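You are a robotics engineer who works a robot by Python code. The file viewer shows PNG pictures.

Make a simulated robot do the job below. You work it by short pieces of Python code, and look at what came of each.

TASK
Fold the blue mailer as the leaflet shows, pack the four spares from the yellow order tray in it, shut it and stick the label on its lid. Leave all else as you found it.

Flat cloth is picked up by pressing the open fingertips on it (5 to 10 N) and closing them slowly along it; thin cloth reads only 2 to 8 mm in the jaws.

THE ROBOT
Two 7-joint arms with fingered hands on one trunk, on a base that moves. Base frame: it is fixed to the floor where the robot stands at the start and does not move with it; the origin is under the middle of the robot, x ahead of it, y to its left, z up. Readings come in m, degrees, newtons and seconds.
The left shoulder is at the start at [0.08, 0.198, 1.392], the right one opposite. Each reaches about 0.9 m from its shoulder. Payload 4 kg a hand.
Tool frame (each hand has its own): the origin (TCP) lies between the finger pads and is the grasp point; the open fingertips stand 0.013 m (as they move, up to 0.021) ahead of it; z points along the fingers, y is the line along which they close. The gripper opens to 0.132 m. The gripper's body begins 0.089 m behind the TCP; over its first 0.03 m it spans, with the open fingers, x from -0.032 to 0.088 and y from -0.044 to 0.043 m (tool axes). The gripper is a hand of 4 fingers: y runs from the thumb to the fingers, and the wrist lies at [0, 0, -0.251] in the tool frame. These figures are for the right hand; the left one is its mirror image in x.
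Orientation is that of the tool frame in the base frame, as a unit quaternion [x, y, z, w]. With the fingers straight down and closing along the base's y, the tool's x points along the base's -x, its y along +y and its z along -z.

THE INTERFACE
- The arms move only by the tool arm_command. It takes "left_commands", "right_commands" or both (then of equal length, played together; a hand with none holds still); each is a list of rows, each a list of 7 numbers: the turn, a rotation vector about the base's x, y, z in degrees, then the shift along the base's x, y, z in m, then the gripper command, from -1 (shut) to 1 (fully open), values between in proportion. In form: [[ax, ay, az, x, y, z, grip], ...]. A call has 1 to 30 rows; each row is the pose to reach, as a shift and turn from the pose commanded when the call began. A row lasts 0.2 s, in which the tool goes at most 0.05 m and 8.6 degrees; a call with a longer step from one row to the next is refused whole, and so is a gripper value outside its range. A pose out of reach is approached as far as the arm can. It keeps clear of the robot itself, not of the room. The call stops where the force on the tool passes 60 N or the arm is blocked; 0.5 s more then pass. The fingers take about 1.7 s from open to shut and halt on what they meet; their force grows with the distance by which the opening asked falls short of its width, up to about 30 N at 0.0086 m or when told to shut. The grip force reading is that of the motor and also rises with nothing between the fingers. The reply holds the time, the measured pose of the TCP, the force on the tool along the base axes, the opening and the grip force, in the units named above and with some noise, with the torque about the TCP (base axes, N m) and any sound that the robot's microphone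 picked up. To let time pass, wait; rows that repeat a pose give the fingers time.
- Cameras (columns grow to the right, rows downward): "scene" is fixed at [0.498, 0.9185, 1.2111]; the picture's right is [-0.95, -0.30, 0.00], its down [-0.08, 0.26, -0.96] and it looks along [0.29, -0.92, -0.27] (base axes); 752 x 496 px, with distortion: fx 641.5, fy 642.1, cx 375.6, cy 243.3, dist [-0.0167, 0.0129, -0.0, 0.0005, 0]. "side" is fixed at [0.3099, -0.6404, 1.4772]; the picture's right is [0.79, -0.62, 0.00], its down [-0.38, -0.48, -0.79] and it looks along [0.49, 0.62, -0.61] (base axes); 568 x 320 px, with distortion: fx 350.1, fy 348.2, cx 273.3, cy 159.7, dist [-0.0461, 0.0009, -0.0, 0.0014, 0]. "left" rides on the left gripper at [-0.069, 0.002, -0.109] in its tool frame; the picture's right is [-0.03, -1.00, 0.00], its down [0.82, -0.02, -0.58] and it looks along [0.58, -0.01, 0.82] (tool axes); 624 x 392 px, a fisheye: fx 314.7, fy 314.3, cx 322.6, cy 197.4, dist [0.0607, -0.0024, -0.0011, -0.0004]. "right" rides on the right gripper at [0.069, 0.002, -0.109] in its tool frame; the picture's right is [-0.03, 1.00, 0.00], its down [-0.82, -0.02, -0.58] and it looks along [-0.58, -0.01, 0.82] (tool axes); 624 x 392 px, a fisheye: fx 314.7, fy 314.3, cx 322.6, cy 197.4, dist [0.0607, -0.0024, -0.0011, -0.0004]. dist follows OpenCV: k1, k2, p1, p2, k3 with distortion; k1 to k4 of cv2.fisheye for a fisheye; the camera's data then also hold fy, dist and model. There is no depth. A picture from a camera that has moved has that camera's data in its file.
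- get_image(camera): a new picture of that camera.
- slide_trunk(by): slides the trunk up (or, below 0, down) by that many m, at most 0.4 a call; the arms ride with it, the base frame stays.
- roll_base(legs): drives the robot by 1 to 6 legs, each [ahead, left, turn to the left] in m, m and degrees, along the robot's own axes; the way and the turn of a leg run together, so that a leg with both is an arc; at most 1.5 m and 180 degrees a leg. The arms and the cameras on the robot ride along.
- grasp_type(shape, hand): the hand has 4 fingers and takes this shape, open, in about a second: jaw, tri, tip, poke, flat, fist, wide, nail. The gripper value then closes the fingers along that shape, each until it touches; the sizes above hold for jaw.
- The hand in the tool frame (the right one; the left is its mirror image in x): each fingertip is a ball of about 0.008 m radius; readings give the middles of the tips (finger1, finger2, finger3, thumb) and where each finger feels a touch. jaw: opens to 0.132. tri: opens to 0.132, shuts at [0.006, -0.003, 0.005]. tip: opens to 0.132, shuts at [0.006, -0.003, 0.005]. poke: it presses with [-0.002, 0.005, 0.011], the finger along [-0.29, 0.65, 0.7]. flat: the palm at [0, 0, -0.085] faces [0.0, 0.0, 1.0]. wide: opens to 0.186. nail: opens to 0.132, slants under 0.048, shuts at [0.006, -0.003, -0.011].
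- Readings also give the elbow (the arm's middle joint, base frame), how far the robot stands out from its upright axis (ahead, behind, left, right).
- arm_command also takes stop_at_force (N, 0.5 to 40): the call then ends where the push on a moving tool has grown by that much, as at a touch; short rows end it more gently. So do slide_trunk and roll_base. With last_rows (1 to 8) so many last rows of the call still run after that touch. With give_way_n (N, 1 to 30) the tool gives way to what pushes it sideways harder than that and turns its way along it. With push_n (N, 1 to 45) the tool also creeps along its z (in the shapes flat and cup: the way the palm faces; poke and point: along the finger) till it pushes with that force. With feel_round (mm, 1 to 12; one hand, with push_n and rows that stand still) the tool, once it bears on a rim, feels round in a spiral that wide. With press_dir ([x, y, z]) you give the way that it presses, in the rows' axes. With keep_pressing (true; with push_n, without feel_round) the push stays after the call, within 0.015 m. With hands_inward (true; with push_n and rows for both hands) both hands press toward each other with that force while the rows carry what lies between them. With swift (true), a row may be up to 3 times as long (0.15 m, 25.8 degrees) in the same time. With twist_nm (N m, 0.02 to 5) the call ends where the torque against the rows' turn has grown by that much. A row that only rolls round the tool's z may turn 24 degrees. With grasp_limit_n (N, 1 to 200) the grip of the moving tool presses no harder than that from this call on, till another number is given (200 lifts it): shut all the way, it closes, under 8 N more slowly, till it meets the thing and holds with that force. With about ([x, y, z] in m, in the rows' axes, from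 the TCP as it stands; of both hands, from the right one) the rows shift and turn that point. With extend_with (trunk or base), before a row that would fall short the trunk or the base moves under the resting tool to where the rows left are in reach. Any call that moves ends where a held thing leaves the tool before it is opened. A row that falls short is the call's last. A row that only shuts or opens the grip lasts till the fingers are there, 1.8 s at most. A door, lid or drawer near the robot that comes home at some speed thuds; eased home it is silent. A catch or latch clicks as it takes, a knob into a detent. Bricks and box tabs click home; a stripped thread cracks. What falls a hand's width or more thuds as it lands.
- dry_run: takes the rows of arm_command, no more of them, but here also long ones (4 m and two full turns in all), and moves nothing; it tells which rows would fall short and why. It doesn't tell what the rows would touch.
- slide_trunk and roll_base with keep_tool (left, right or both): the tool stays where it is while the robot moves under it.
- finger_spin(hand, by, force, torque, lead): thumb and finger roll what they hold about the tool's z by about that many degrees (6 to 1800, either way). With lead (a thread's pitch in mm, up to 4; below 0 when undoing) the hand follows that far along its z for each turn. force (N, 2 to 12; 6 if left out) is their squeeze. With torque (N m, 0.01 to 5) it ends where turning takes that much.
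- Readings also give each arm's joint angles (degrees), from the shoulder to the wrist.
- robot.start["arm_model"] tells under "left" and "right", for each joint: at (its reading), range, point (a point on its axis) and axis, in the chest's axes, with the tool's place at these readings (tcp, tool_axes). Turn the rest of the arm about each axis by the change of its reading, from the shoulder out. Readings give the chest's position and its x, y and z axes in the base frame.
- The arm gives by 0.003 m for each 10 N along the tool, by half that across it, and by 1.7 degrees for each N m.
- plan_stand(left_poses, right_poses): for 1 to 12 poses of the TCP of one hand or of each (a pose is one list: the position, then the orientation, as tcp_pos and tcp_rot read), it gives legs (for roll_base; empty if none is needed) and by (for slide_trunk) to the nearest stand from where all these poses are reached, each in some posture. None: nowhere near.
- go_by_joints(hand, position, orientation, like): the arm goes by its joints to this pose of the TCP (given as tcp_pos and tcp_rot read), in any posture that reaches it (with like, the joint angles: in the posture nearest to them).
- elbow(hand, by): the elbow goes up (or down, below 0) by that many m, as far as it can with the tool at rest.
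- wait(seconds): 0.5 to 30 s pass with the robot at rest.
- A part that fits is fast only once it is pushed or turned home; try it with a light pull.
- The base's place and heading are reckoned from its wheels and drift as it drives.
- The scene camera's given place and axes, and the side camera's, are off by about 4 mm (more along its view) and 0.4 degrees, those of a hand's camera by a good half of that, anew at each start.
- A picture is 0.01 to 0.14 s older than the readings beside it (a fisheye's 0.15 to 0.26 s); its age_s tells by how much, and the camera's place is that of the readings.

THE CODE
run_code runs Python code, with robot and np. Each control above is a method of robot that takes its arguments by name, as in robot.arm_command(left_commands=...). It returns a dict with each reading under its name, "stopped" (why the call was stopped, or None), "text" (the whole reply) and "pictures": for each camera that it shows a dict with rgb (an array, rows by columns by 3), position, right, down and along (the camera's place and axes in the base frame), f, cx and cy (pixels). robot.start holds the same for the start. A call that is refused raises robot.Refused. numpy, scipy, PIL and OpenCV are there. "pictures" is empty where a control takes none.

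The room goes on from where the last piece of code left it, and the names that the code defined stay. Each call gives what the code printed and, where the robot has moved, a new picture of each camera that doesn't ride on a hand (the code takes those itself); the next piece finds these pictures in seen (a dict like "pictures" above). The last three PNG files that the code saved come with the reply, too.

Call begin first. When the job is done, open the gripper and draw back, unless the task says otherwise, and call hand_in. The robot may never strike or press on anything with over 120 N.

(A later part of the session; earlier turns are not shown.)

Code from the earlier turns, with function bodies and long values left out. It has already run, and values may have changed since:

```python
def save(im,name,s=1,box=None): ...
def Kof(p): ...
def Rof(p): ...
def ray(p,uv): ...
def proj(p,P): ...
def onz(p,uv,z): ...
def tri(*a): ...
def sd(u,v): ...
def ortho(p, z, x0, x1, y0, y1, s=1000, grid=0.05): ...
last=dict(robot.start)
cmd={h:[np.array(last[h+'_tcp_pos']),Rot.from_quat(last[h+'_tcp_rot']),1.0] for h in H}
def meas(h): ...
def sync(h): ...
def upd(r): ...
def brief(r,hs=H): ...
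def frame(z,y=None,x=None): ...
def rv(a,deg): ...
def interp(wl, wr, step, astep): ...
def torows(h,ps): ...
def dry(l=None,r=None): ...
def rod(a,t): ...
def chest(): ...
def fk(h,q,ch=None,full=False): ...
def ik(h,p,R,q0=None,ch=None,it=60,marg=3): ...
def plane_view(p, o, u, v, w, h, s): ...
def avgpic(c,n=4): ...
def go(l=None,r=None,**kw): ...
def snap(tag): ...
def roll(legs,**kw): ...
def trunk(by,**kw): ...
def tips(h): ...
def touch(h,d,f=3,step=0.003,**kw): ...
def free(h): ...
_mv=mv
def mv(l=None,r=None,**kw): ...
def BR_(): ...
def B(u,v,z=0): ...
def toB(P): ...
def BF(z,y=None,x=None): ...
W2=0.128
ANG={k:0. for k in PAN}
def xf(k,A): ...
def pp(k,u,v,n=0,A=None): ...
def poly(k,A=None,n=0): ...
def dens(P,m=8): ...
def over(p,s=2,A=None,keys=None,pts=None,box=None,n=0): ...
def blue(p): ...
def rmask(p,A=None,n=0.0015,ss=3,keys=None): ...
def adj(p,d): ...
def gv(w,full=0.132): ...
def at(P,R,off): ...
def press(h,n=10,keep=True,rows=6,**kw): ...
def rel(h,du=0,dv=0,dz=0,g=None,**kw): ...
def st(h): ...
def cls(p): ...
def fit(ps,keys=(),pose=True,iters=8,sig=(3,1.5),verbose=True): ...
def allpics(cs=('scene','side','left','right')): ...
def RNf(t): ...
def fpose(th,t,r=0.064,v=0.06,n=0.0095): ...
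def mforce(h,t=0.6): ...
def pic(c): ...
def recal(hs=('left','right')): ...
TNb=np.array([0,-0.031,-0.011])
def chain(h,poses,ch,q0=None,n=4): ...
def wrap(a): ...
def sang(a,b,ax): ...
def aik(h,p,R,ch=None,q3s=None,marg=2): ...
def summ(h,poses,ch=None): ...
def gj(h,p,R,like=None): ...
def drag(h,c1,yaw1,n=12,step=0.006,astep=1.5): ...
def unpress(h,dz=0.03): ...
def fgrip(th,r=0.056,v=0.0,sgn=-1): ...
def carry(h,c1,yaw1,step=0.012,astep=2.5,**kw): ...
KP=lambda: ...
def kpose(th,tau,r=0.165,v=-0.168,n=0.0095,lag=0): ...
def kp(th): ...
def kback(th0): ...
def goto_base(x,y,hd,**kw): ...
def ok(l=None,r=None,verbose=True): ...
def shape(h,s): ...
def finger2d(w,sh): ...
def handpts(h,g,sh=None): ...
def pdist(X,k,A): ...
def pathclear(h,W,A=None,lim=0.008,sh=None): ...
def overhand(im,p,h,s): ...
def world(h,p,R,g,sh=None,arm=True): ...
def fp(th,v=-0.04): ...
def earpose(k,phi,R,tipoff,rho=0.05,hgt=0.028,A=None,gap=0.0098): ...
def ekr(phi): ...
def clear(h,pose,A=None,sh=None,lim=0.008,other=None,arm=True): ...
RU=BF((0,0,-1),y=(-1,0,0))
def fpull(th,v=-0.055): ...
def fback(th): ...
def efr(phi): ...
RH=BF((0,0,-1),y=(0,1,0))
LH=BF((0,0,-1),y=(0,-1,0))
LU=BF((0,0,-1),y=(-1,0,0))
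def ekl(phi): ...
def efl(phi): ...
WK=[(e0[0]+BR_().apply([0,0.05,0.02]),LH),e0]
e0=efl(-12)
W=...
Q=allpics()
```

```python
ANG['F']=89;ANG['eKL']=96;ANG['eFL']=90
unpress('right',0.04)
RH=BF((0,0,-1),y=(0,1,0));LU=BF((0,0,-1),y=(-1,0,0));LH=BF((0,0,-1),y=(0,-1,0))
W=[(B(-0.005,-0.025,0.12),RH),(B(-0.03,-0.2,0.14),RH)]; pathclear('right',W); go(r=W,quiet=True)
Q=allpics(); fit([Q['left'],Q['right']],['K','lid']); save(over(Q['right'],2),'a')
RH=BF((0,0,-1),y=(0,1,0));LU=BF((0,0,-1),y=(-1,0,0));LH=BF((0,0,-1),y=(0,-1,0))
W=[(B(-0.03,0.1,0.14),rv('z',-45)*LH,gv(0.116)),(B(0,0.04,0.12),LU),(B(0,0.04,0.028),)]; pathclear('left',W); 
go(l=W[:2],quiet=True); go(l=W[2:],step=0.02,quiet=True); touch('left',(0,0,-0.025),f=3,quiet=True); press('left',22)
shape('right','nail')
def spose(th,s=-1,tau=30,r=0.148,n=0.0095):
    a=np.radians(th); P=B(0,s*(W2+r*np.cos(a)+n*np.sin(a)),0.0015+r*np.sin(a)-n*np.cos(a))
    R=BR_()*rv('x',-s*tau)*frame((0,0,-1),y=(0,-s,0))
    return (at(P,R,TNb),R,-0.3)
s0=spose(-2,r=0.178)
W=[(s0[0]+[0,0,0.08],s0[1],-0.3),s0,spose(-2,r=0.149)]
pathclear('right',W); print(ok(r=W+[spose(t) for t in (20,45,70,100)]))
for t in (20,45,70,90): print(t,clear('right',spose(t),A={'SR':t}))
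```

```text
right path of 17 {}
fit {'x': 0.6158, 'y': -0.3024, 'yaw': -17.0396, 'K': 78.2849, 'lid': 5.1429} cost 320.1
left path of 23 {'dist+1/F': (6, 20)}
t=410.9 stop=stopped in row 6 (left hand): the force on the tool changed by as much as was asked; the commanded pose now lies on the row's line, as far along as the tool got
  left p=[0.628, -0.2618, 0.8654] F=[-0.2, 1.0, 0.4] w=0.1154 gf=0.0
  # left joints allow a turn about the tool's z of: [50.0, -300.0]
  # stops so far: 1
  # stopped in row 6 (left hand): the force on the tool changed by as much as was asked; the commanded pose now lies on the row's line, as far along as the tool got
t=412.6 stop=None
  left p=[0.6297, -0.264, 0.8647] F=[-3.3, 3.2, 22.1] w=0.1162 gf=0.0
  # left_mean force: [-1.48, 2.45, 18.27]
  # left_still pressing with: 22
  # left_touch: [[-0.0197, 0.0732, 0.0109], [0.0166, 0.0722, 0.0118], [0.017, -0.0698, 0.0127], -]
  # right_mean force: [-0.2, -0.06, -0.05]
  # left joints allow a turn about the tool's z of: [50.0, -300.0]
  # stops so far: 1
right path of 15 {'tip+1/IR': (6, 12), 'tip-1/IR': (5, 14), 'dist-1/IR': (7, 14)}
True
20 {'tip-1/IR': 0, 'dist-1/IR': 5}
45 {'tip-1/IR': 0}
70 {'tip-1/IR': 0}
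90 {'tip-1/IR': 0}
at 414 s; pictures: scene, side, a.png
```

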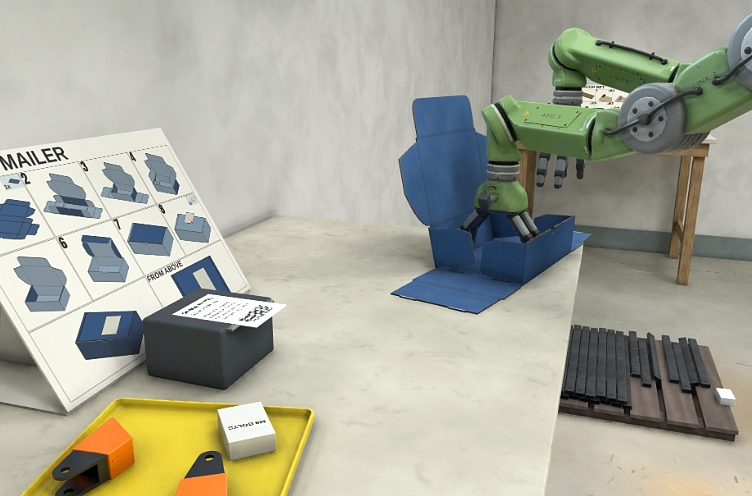

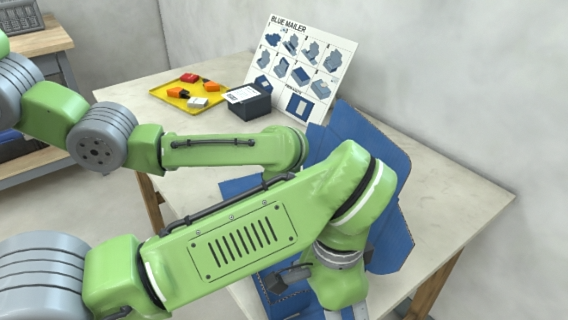

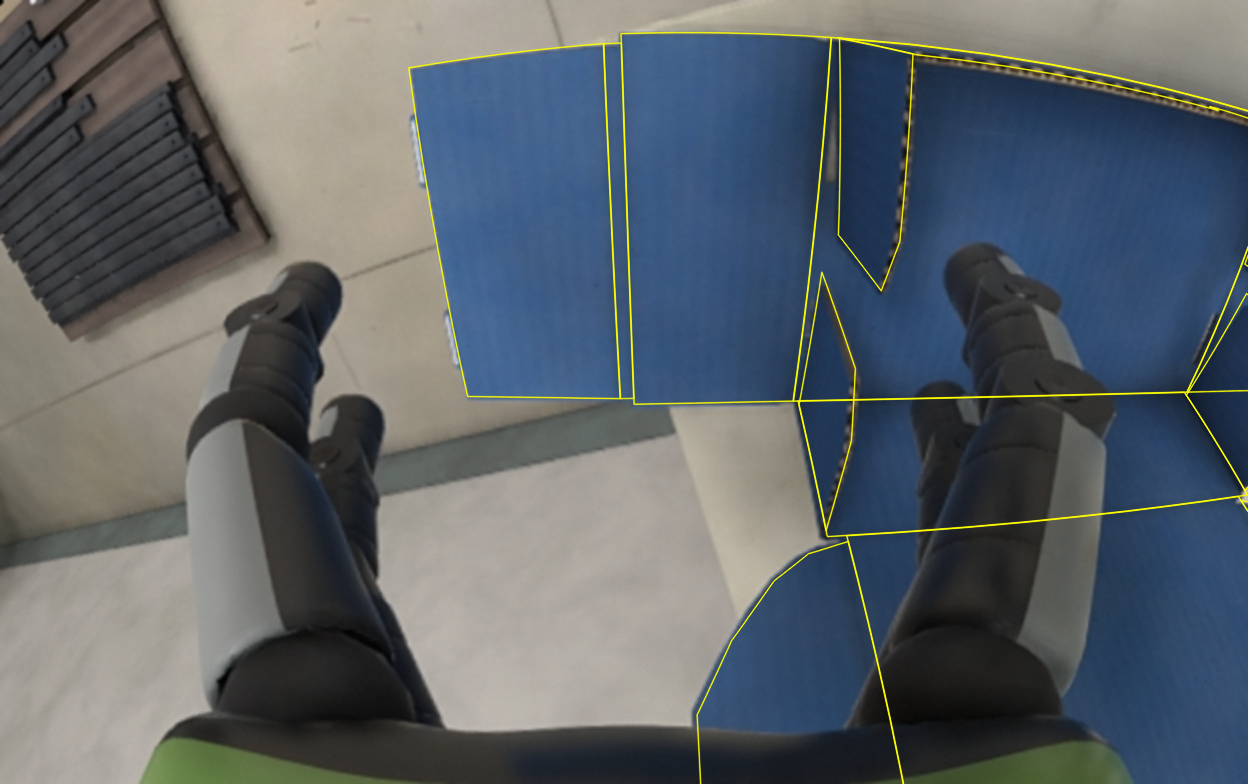

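```python
ANG['K']=79;ANG['lid']=-2
go(r=W[:1],quiet=True); mv(r=W[1:],step=0.008,stop_at_force=4); st('right')
for th in (15,35,55,75,90,100):
    _mv(r=[spose(t) for t in np.linspace(th-12,th,3)],step=0.012,quiet=True); print(th,end=' '); F=mforce('right')
    if np.linalg.norm(F)>8: break
Q=allpics(); ANG['SR']=88;ANG['PR']=10;ANG['IR']=10
save(over(Q['right'],1.5),'a'); save(Q['scene'],'b',4,(370,130,620,330))
```

```text
t=420.4 stop=None
  right p=[0.5428, -0.537, 0.8435] F=[0.2, 0.1, 0.0] w=0.0479 gf=0.1
  # left_still pressing with: 22
  # left_touch: [[-0.0194, 0.0711, 0.0125], [0.0181, 0.0709, 0.0128], [0.0184, -0.0714, 0.0134], [-0.0187, -0.068, 0.0134]]
  # right joints allow a turn about the tool's z of: [260.0, -100.0]
  # stops so far: 1
right F [0.2 0.2 0. ] tips [[-0.0196, -0.2241, 0.019], [0.0178, -0.2235, 0.019], [0.0167, -0.2778, -0.0124], [-0.019, -0.277, -0.0127]] []
15 right meanF [-0.51 -0.2  -0.66] []
35 right meanF [-0.43 -0.5  -0.6 ] ['right_touch: [-, -, [-0.0181, -0.0235, -0.0124], [0.0179, -0.0244, -0.0133]]']
55 right meanF [ 0.35 -0.77 -0.28] ['right_touch: [-, -, [-0.0176, -0.0245, -0.0101], -]']
75 right meanF [ 0.3  -0.63 -0.37] ['right_touch: [-, -, [-0.018, -0.0238, -0.0077], -]']
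90 right meanF [-0.13 -0.61  0.29] ['right_touch: [-, -, -, [0.0139, -0.0261, -0.0031]]']
100 right meanF [ 0.53 -0.9   1.11] ['right_touch: [-, -, -, [0.015, -0.0264, -0.0018]]']
at 434 s; pictures: scene, side, a.png, b.png
```

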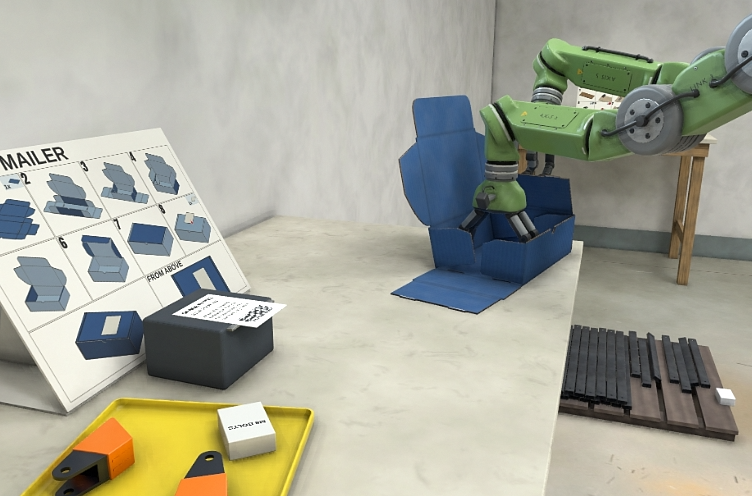

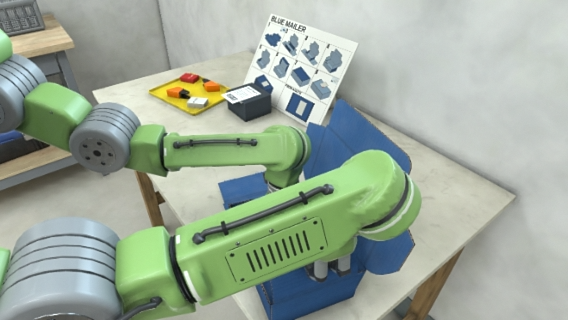

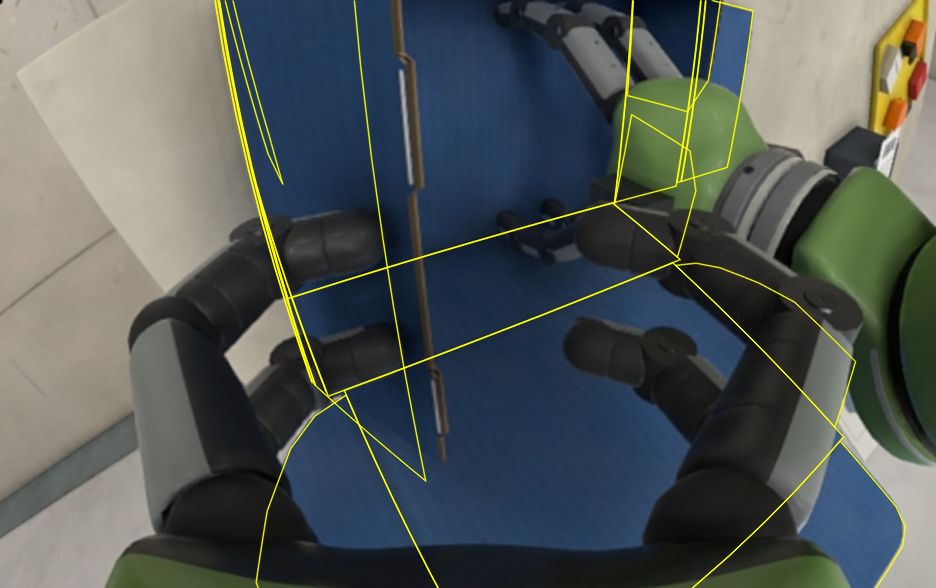

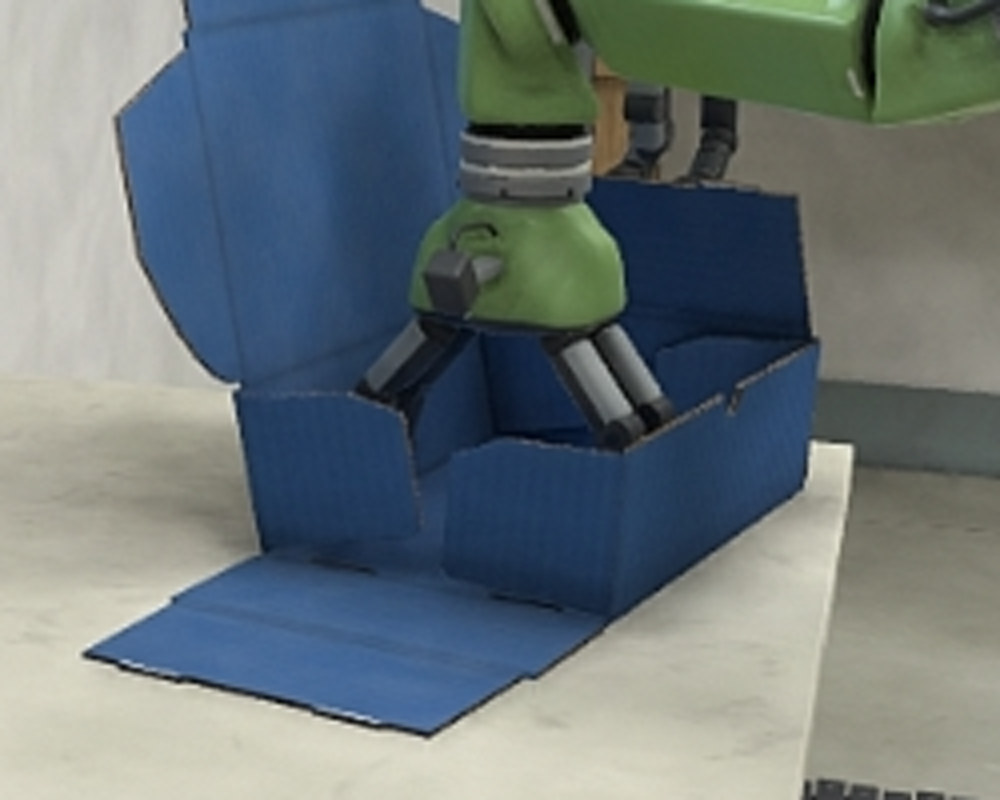

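```python
for th in range(92,30,-6):
    _mv(r=spose(th),step=0.015,quiet=True)
    if 'right_touch' not in last['text'] and np.linalg.norm(last['right_force'])<1.2 and th<75: break
print('free',th); _mv(r=spose(th-8),quiet=True); sync('right')
ANG['SR']=th-3;ANG['PR']=3;ANG['IR']=3
Q=allpics(); fit([Q['scene'],Q['side'],Q['right']],['SR','IR'],pose=False); save(over(Q['right'],1.5),'a');save(over(Q['scene'],4,box=(370,130,620,330)),'b')
```

```text
free 68
fit {'SR': 52.5591, 'IR': 17.9517} cost 1547.8
at 440 s; pictures: scene, side, a.png, b.png
```

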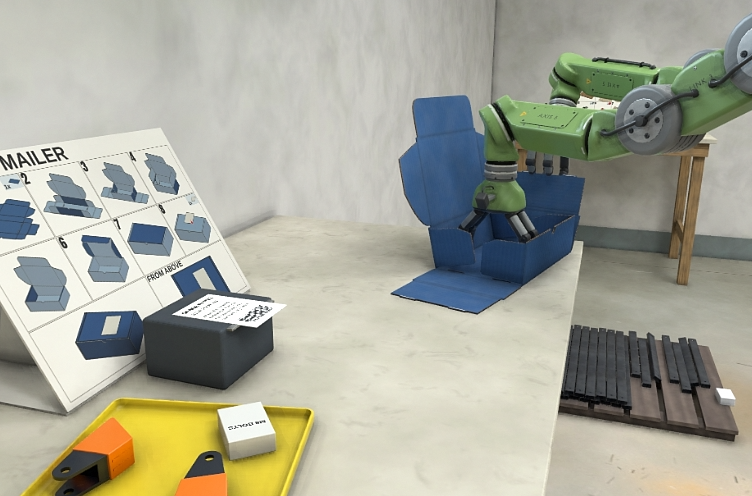

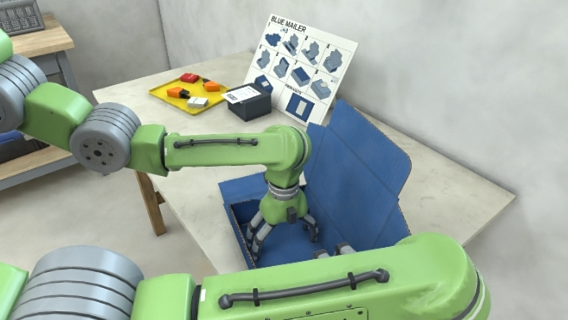

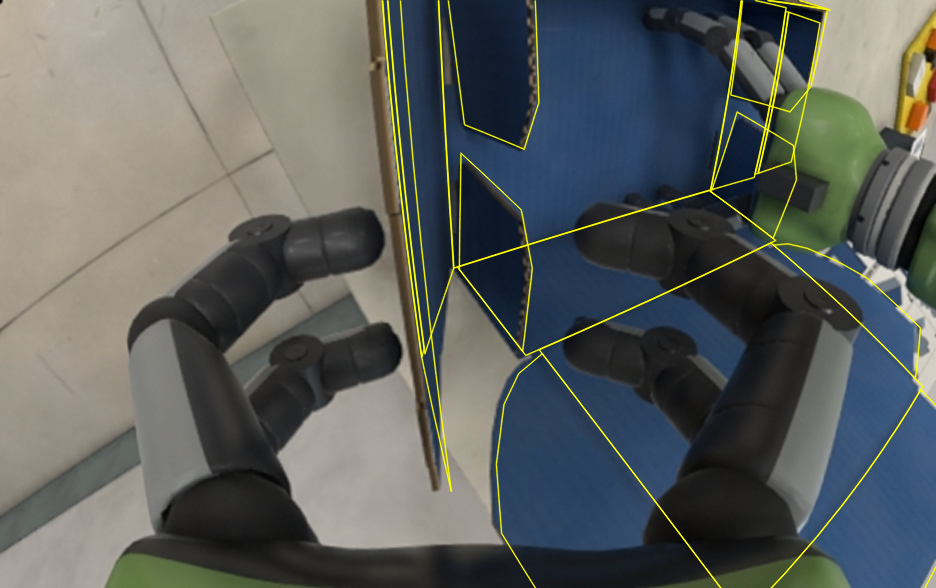

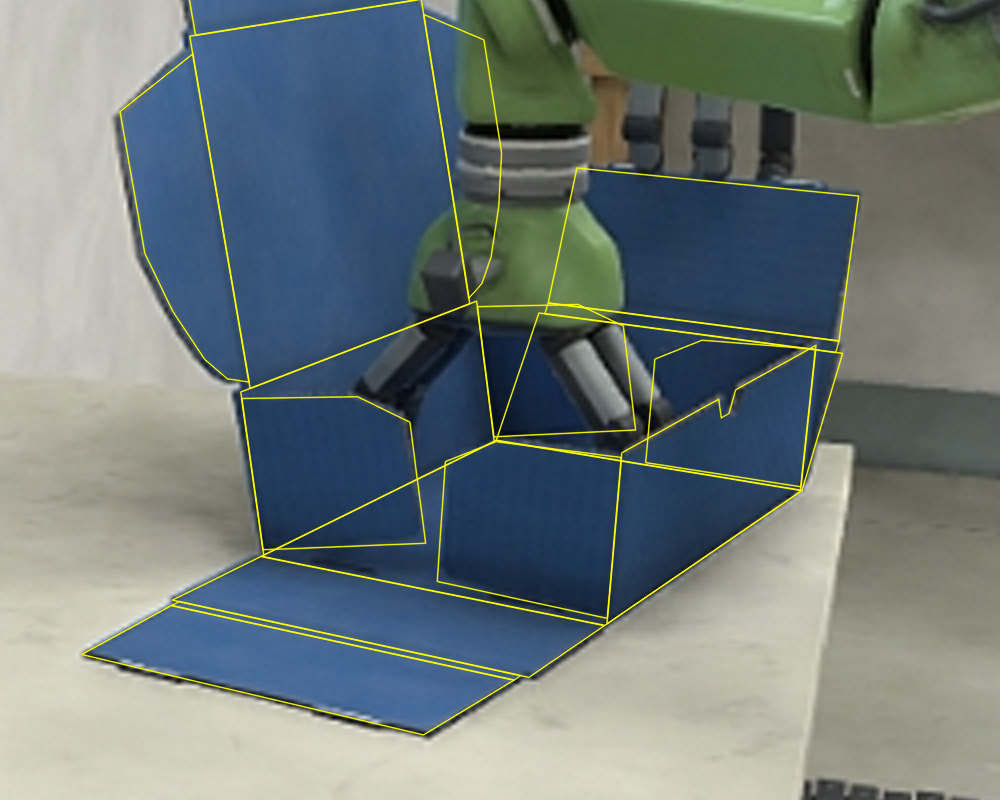

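```python
ANG['SR']=54;ANG['PR']=7;ANG['IR']=7
RU=BF((0,0,-1),y=(-1,0,0))
W=[(cmd['right'][0]+BR_().apply([0,-0.012,0.0]),),(cmd['right'][0]+BR_().apply([0,-0.012,0.05]),),(B(-0.02,-0.2,0.2),RH)]; pathclear('right',W); go(r=W,step=0.02,quiet=True)
shape('right','jaw')
unpress('left',0.05)
W=[(B(0,0.04,0.12),LU),(B(-0.03,0.16,0.14),rv('z',-45)*LH),(B(-0.03,0.28,0.13),LH)]; pathclear('left',W); go(l=W,quiet=True)
Q=allpics(); fit([Q['left'],Q['right']],[]); save(over(Q['left'],2,n=.0015),'a')
RU=BF((0,0,-1),y=(-1,0,0));RH=BF((0,0,-1),y=(0,1,0))
W=[(B(-0.03,-0.08,0.2),rv('z',45)*RH,gv(0.114)),(B(0,-0.03,0.17),RU),(B(0,-0.03,0.028),)]; pathclear('right',W)
go(r=W[:2],quiet=True); go(r=W[2:],step=0.02,quiet=True); touch('right',(0,0,-0.025),f=3,quiet=True); press('right',22)
shape('left','nail')
RN=BR_()*rv('x',-5)*frame((0,0,-1),y=(0,-1,0))
P0=B(0,0.2875+0.011,0.03)
go(l=[(at(P0+[0,0,0.05],RN,TNb),RN,-0.3),(at(P0,RN,TNb),)],quiet=True)
touch('left',(0,0,-0.03),f=2,step=0.002,quiet=True); st('left')
save(over(pic('left'),2,n=.0015),'b')
```

```text
right path of 11 {}
OFF left 0.0121 0.5
t=445.2 stop=None
  left p=[0.6278, -0.2618, 0.903] F=[-0.3, 0.1, -0.5] w=0.1152 gf=0.1
  # left joints allow a turn about the tool's z of: [60.0, -300.0]
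  # stops so far: 1
left path of 23 {'dist+1/F': (6, 0)}
fit {'x': 0.6162, 'y': -0.3024, 'yaw': -17.0437} cost 179.8
right path of 26 {'dist+1/F': (7, 23)}
t=457.4 stop=stopped in row 7 (right hand): the force on the tool changed by as much as was asked; the commanded pose now lies on the row's line, as far along as the tool got
  right p=[0.6091, -0.3313, 0.8657] F=[1.1, -0.1, 0.2] w=0.1147 gf=0.2
  # right joints allow a turn about the tool's z of: [300.0, -50.0]
  # stops so far: 1
  # stopped in row 7 (right hand): the force on the tool changed by as much as was asked; the commanded pose now lies on the row's line, as far along as the tool got
t=459.2 stop=None
  right p=[0.6098, -0.3324, 0.8658] F=[-3.6, -1.1, 22.1] w=0.1144 gf=0.2
  # left_mean force: [-0.21, 0.01, 0.12]
  # right_mean force: [-2.2, -1.14, 18.45]
  # right_still pressing with: 22
  # right_touch: [[0.0184, 0.0703, 0.0111], [-0.0179, 0.0708, 0.0121], [-0.0181, -0.0699, 0.0128], [0.0194, -0.07, 0.0127]]
  # right joints allow a turn about the tool's z of: [300.0, -50.0]
  # stops so far: 1
t=465.3 stop=stopped in row 13 (left hand): the force on the tool changed by as much as was asked; the commanded pose now lies on the row's line, as far along as the tool got
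  left p=[0.6974, -0.0472, 0.8529] F=[-0.8, 0.1, 1.7] w=0.0444 gf=0.1
  # left_touch: [-, -, -, [-0.0178, -0.0264, -0.0034]]
  # right_still pressing with: 22
  # right_touch: [[0.0182, 0.07, 0.0137], [-0.018, 0.0701, 0.0128], [-0.018, -0.0698, 0.0132], [0.0195, -0.069, 0.0126]]
  # left joints allow a turn about the tool's z of: [110.0, -240.0]
  # stops so far: 1
  # stopped in row 13 (left hand): the force on the tool changed by as much as was asked; the commanded pose now lies on the row's line, as far along as the tool got
left F [-0.8 -0.1  1.7] tips [[-0.0154, 0.2376, 0.0172], [0.0212, 0.2382, 0.0159], [0.021, 0.2996, 0.0116], [-0.015, 0.2998, 0.0112]] ['left_touch: [-, -, -, [-0.0178, -0.0264, -0.0034]]']
at 465 s; pictures: scene, side, a.png, b.png
```

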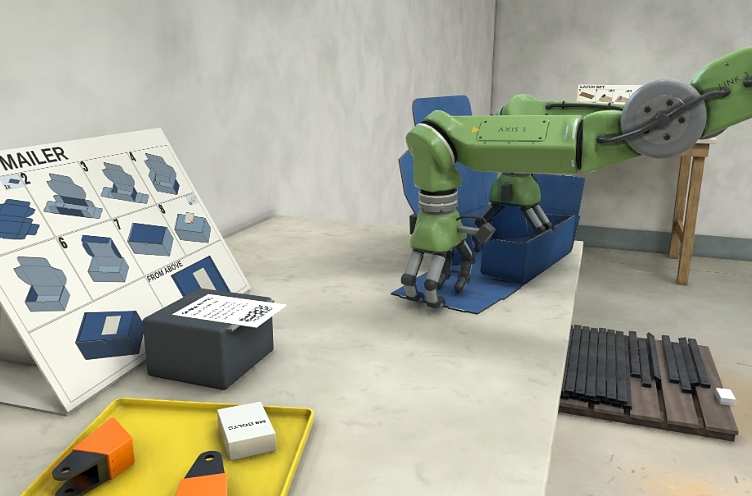

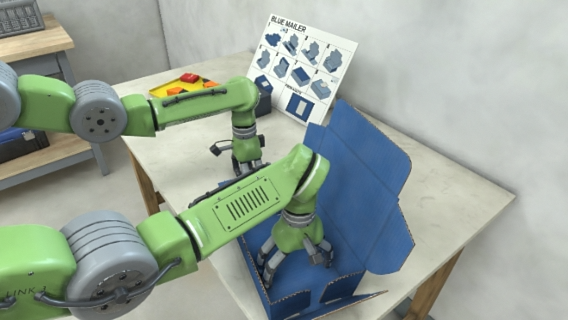

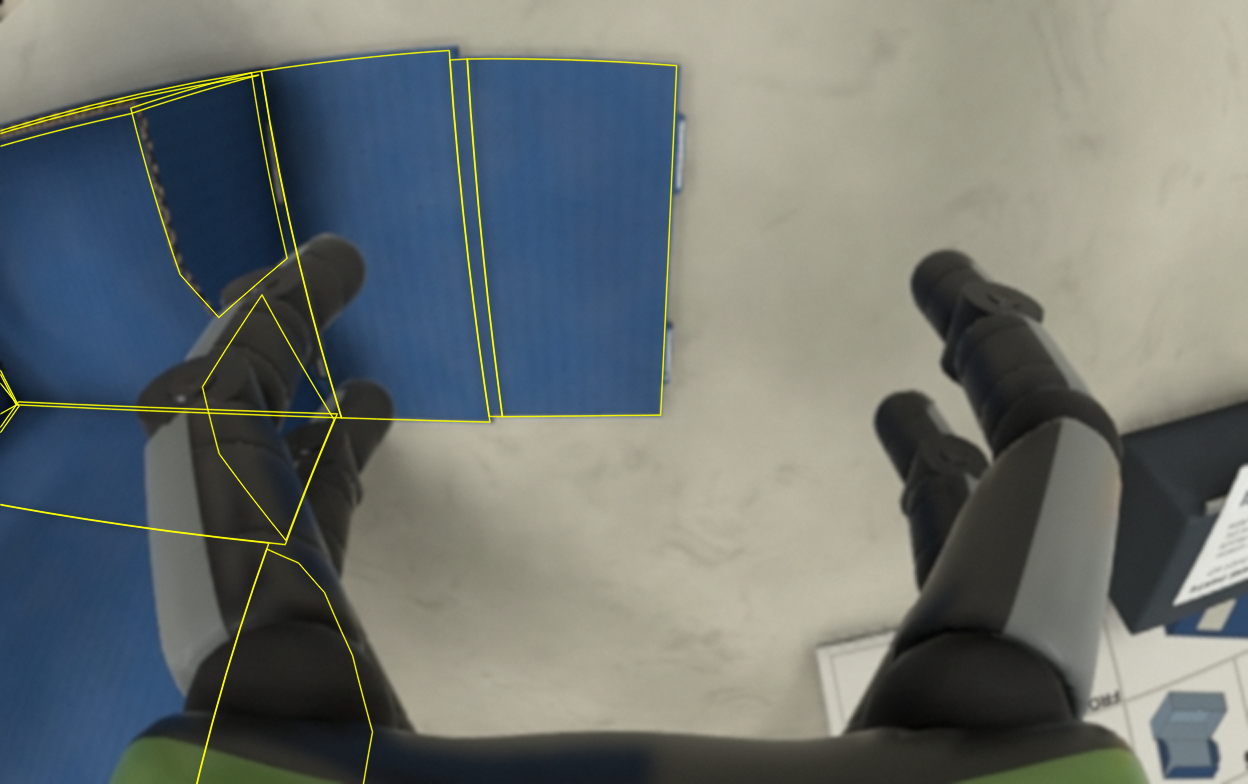

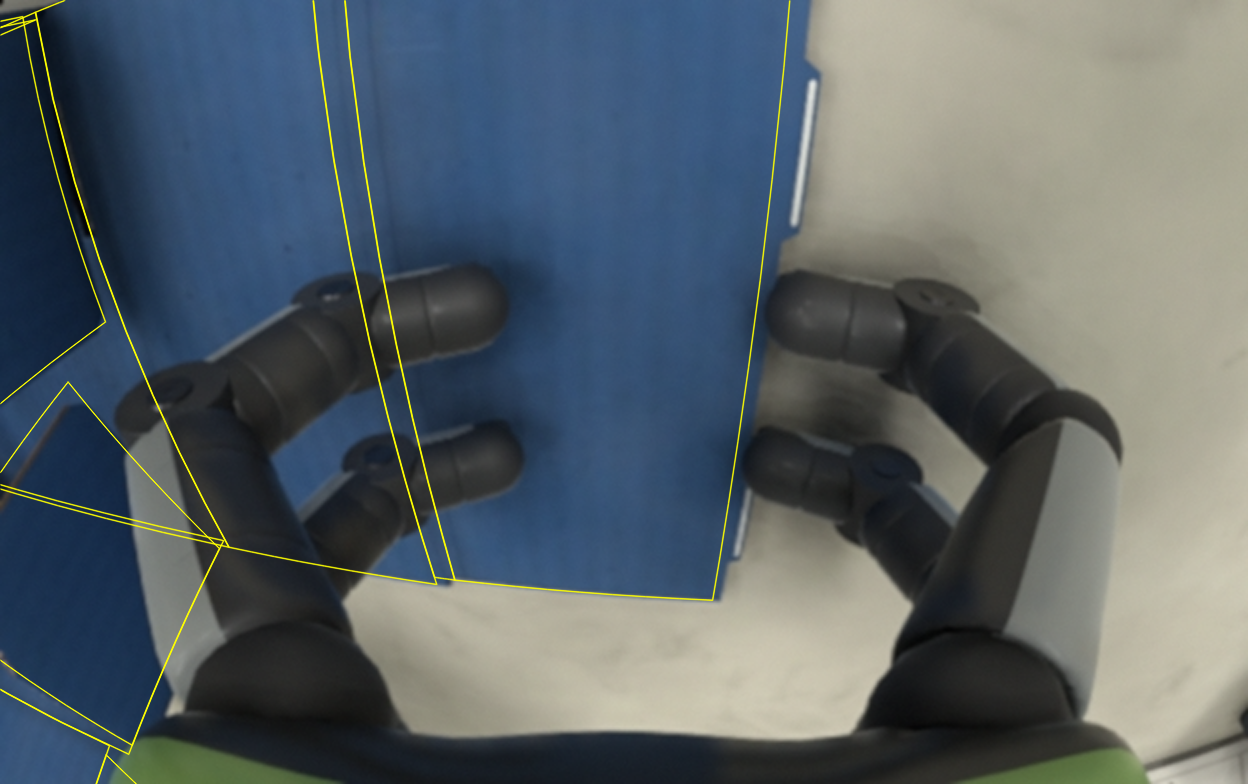

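```python
_mv(l=(cmd['left'][0]+BR_().apply([-0.002,0,-0.0007]),),quiet=True)
for i in range(8):
    _mv(l=(cmd['left'][0]+BR_().apply([0,-0.0015,0]),),quiet=True); st('left')
    if BR_().inv().apply(last['left_force'])[1]>4.5: break
def pushrows(h,d,n,rows,pdir,**kw):
    R=[[0,0,0,*(np.array(d)*k/rows).tolist(),cmd[h][2]] for k in range(1,rows+1)]
    r=upd(robot.arm_command(**{h+'_commands':R},push_n=n,press_dir=[float(x) for x in pdir],**kw)); sync(h); return r
r=pushrows('left',[0,0,0.016],4,8,BR_().apply([0,-1,0])); st('left'); print(r['stopped'])
save(pic('scene'),'a',6,(380,230,530,330)); save(pic('left'),'b',1.5)
```

```text
left F [1.5 0.3 2.9] tips [[-0.0187, 0.2358, 0.0162], [0.0179, 0.2363, 0.0149], [0.0179, 0.2977, 0.0108], [-0.0181, 0.2981, 0.0103]] ['left_touch: [-, -, -, [-0.0176, -0.0272, -0.0029]]']
left F [-0.1  2.   3.5] tips [[-0.0187, 0.2352, 0.0161], [0.0179, 0.2357, 0.0148], [0.0167, 0.2981, 0.0102], [-0.0181, 0.2985, 0.01]] ['left_touch: [-, -, [0.015, -0.0277, -0.0022], [-0.0184, -0.0275, -0.0029]]']
left F [-0.6  2.   3. ] tips [[-0.0184, 0.2328, 0.0167], [0.0182, 0.2333, 0.0154], [0.0177, 0.2975, 0.0096], [-0.0178, 0.2961, 0.0106]] ['left_touch: [-, -, [0.0157, -0.0284, -0.0022], [-0.0173, -0.0277, -0.002]]']
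left F [-0.1  5.6  2.9] tips [[-0.0189, 0.2321, 0.0161], [0.0177, 0.2326, 0.0147], [0.0172, 0.297, 0.0085], [-0.0188, 0.2948, 0.0105]] ['left_touch: [-, -, [0.0154, -0.0302, -0.0024], [-0.0174, -0.0288, -0.0028]]']
left F [ 1.   4.  -1.1] tips [[-0.019, 0.2329, 0.0308], [0.0176, 0.2335, 0.0295], [0.0178, 0.2973, 0.0242], [-0.0192, 0.2955, 0.0248]] ['left_touch: [-, -, [0.0165, -0.0302, -0.0026], -]']
None
at 470 s; pictures: scene, side, a.png, b.png
```

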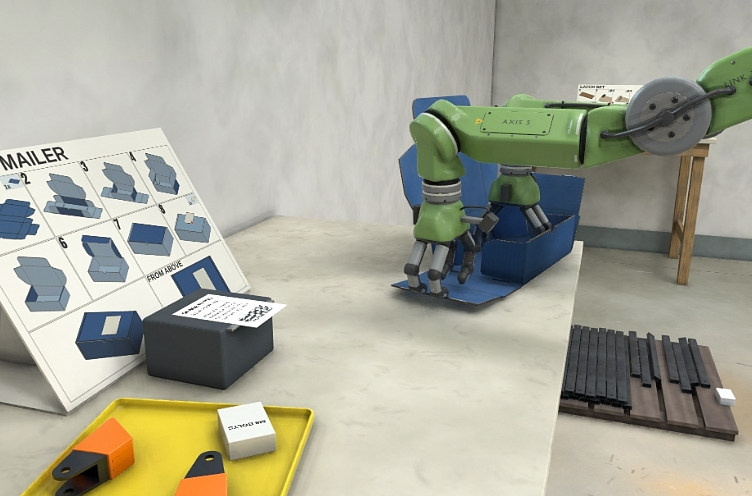

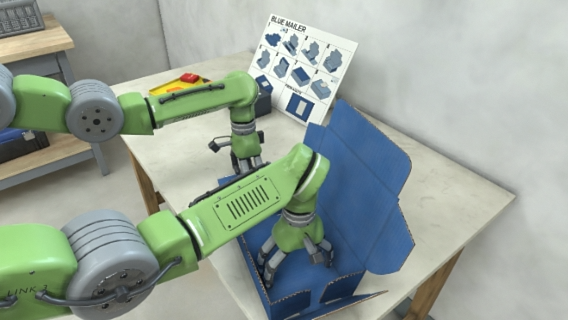

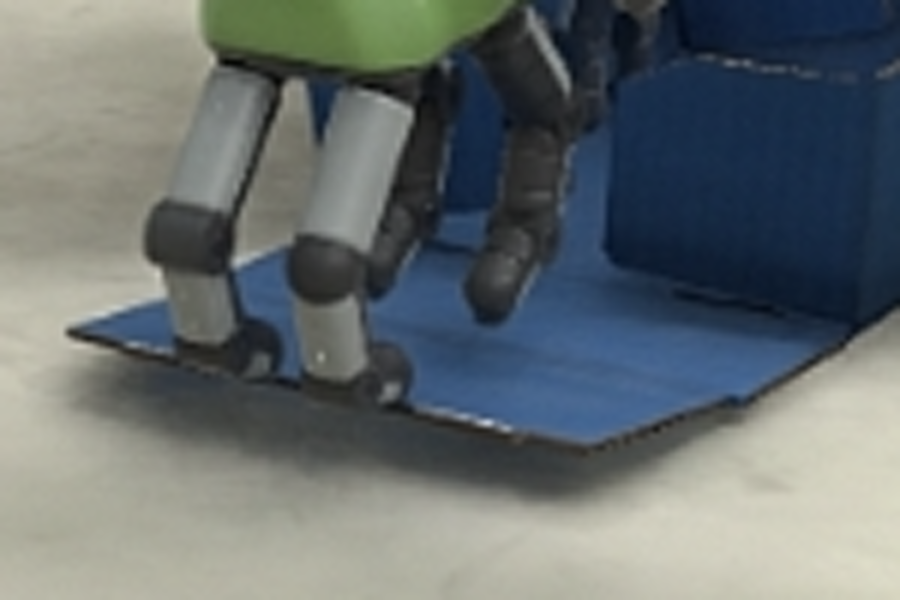

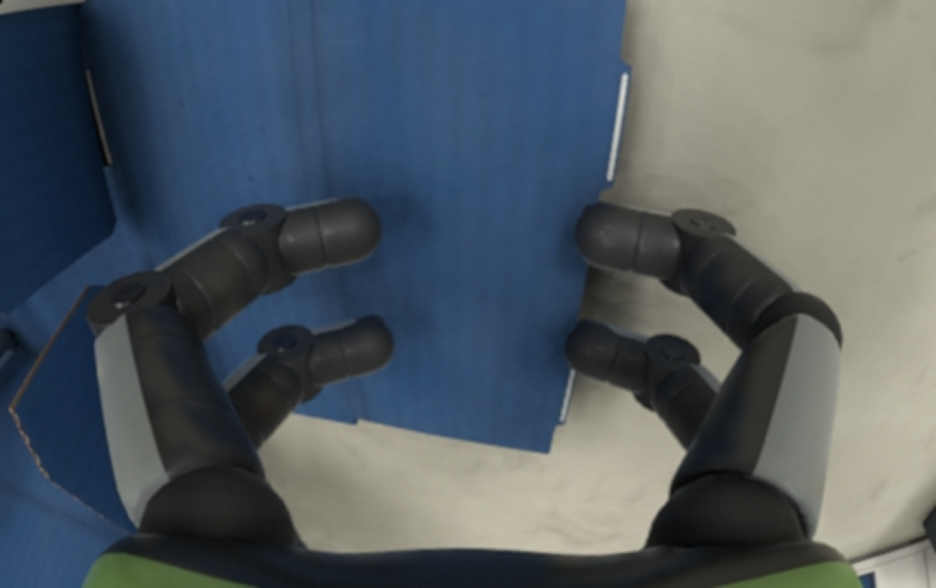

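```python
def hookstate():
    t=toB(tips('left'))[2:].mean(0); v,z=t[1]-0.005-W2,t[2]-0.009; return np.degrees(np.arctan2(z,v)),np.hypot(v,z)
for i in range(4):
    th,r_=hookstate(); a=np.radians(th+4)
    res=pushrows('left',BR_().apply([0,-np.sin(a),np.cos(a)])*0.021,3,6,BR_().apply([0,-np.cos(a),-np.sin(a)])); print(np.round(hookstate(),3),res['stopped']); st('left')
    if 'left_touch' not in last['text'] or hookstate()[1]<0.135: break
save(pic('scene'),'a',5,(380,180,560,330)); save(pic('left'),'b',1.5)
```

```text
[13.378  0.161] None
left F [-0.3 -0.1  0.4] tips [[-0.0184, 0.2287, 0.0519], [0.0182, 0.2293, 0.0506], [0.0178, 0.2877, 0.0465], [-0.0185, 0.2913, 0.0459]] []
at 472 s; pictures: scene, side, a.png, b.png
```

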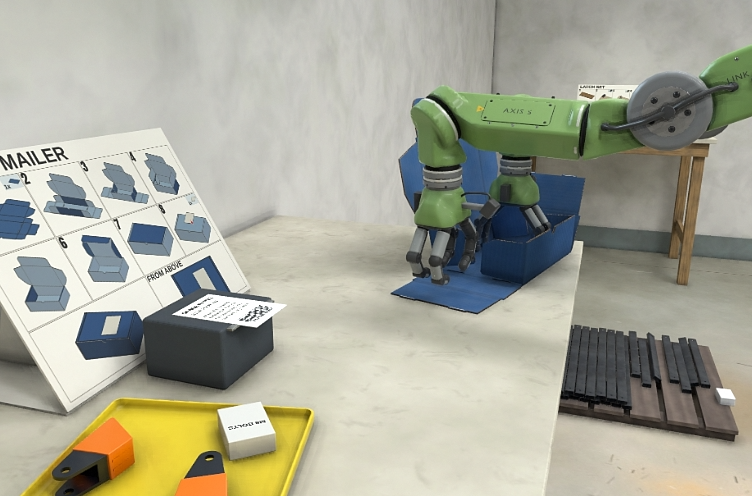

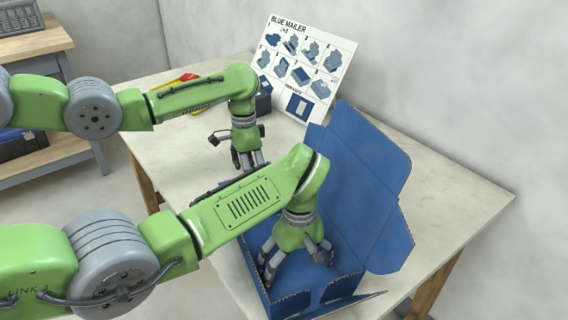

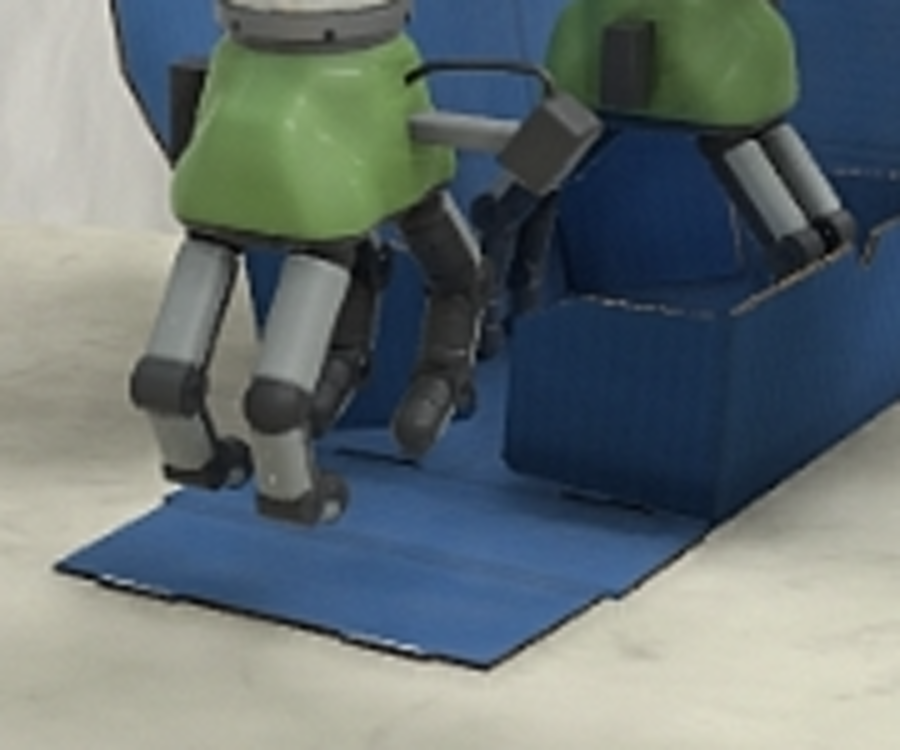

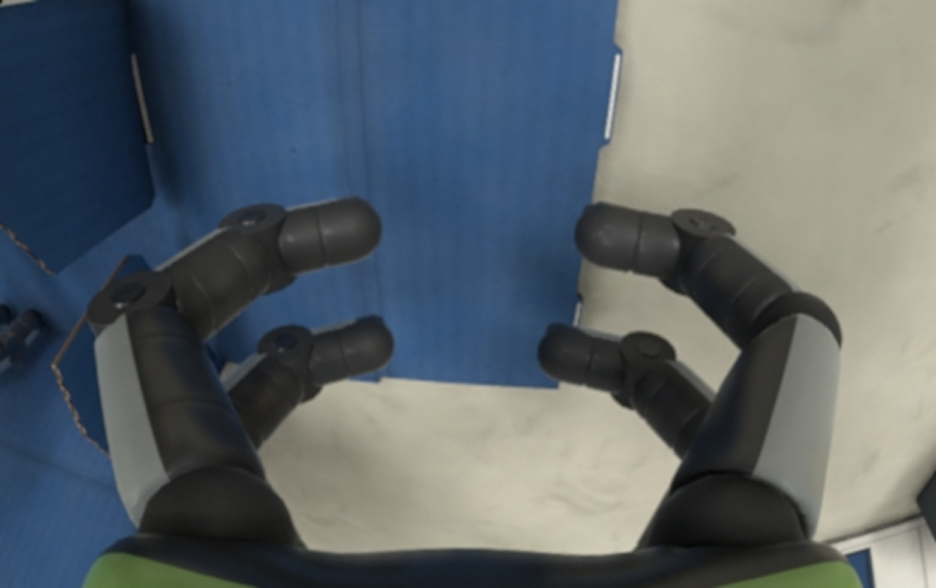

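```python
P0=B(-0.002,0.2875+0.015,0.028)
go(l=[(at(P0+[0,0,0.015],RN,TNb),RN),(at(P0,RN,TNb),)],quiet=True)
touch('left',(0,0,-0.03),f=2,step=0.002,quiet=True); st('left')
_mv(l=(cmd['left'][0]+BR_().apply([0,0,-0.0007]),),quiet=True)
for i in range(10):
    _mv(l=(cmd['left'][0]+BR_().apply([0,-0.0015,0]),),quiet=True); st('left')
    if BR_().inv().apply(last['left_force'])[1]>6.5: break
save(pic('left'),'c',1.5)
r=pushrows('left',[0,0,0.04],6,16,BR_().apply([0,-1,0])); st('left'); print(r['stopped'],hookstate())
save(pic('scene'),'a',5,(380,180,560,330)); save(pic('left'),'b',1.5)
```

```text
t=476.0 stop=stopped in row 12 (left hand): the force on the tool changed by as much as was asked; the commanded pose now lies on the row's line, as far along as the tool got
  left p=[0.6928, -0.0437, 0.8489] F=[1.1, -0.7, 0.4] w=0.0445 gf=0.1
  # left_touch: [-, -, [0.02, -0.0269, -0.0033], -]
  # right_still pressing with: 22
  # right_touch: [[0.0212, 0.0703, 0.013], [-0.017, 0.0698, 0.0127], [-0.0171, -0.0702, 0.0134], [0.0204, -0.0691, 0.0129]]
  # left joints allow a turn about the tool's z of: [110.0, -240.0]
  # stops so far: 1
  # stopped in row 12 (left hand): the force on the tool changed by as much as was asked; the commanded pose now lies on the row's line, as far along as the tool got
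left F [ 1.3 -0.3  0.4] tips [[-0.0208, 0.2396, 0.0132], [0.0158, 0.2402, 0.0119], [0.0153, 0.3019, 0.0069], [-0.0209, 0.3022, 0.0072]] ['left_touch: [-, -, [0.02, -0.0269, -0.0033], -]']
left F [-0.9  0.7  3.7] tips [[-0.0202, 0.2407, 0.0138], [0.0164, 0.2412, 0.0126], [0.0161, 0.303, 0.0079], [-0.0201, 0.3034, 0.0081]] ['left_touch: [-, -, [0.0182, -0.0276, -0.0028], -]']
left F [-0.2  1.7  2.7] tips [[-0.0198, 0.2381, 0.0135], [0.0168, 0.2386, 0.0123], [0.0162, 0.3016, 0.0071], [-0.0198, 0.3008, 0.0078]] ['left_touch: [-, -, [0.0176, -0.028, -0.0031], -]']
left F [0.6 2.5 1.7] tips [[-0.0204, 0.2364, 0.0142], [0.0162, 0.237, 0.013], [0.0159, 0.2985, 0.0085], [-0.0205, 0.2991, 0.0085]] ['left_touch: [-, -, [0.0183, -0.0273, -0.002], [-0.0177, -0.026, -0.0049]]']
left F [-1.2  3.3  2.7] tips [[-0.0203, 0.2362, 0.0142], [0.0163, 0.2368, 0.0129], [0.0158, 0.2982, 0.0078], [-0.0195, 0.2992, 0.0087]] ['left_touch: [-, -, [0.0177, -0.0265, -0.0041], [-0.0176, -0.027, -0.0048]]']
left F [-2.   4.3  2.3] tips [[-0.0205, 0.2351, 0.015], [0.0161, 0.2357, 0.0137], [0.0153, 0.2981, 0.0082], [-0.0204, 0.2984, 0.0078]] ['left_touch: [-, -, [0.0186, -0.0273, -0.0027], [-0.0187, -0.0281, -0.0037]]']
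left F [-1.7  6.5  3. ] tips [[-0.0206, 0.2347, 0.0146], [0.016, 0.2353, 0.0135], [0.0151, 0.2979, 0.0093], [-0.0199, 0.2969, 0.0085]] ['left_touch: [-, -, [0.0183, -0.0274, -0.0051], [-0.0197, -0.027, -0.0043]]']
left F [-0.7  9.1  4.3] tips [[-0.0202, 0.2341, 0.0157], [0.0164, 0.2346, 0.0144], [0.0156, 0.2973, 0.0103], [-0.0201, 0.2981, 0.0091]] ['left_touch: [-, -, [0.0182, -0.0277, -0.0052], [-0.0192, -0.0277, -0.0041]]']
left F [-0.7  1.  -0.3] tips [[-0.02, 0.2313, 0.0529], [0.0166, 0.2318, 0.0516], [0.0162, 0.2929, 0.0472], [-0.0194, 0.2934, 0.0465]] ['left_touch: [-, -, -, [-0.0193, -0.0261, -0.0021]]']
None (np.float64(13.290274542554267), np.float64(0.16454931466444328))
at 485 s; pictures: scene, side, c.png, a.png, b.png
```

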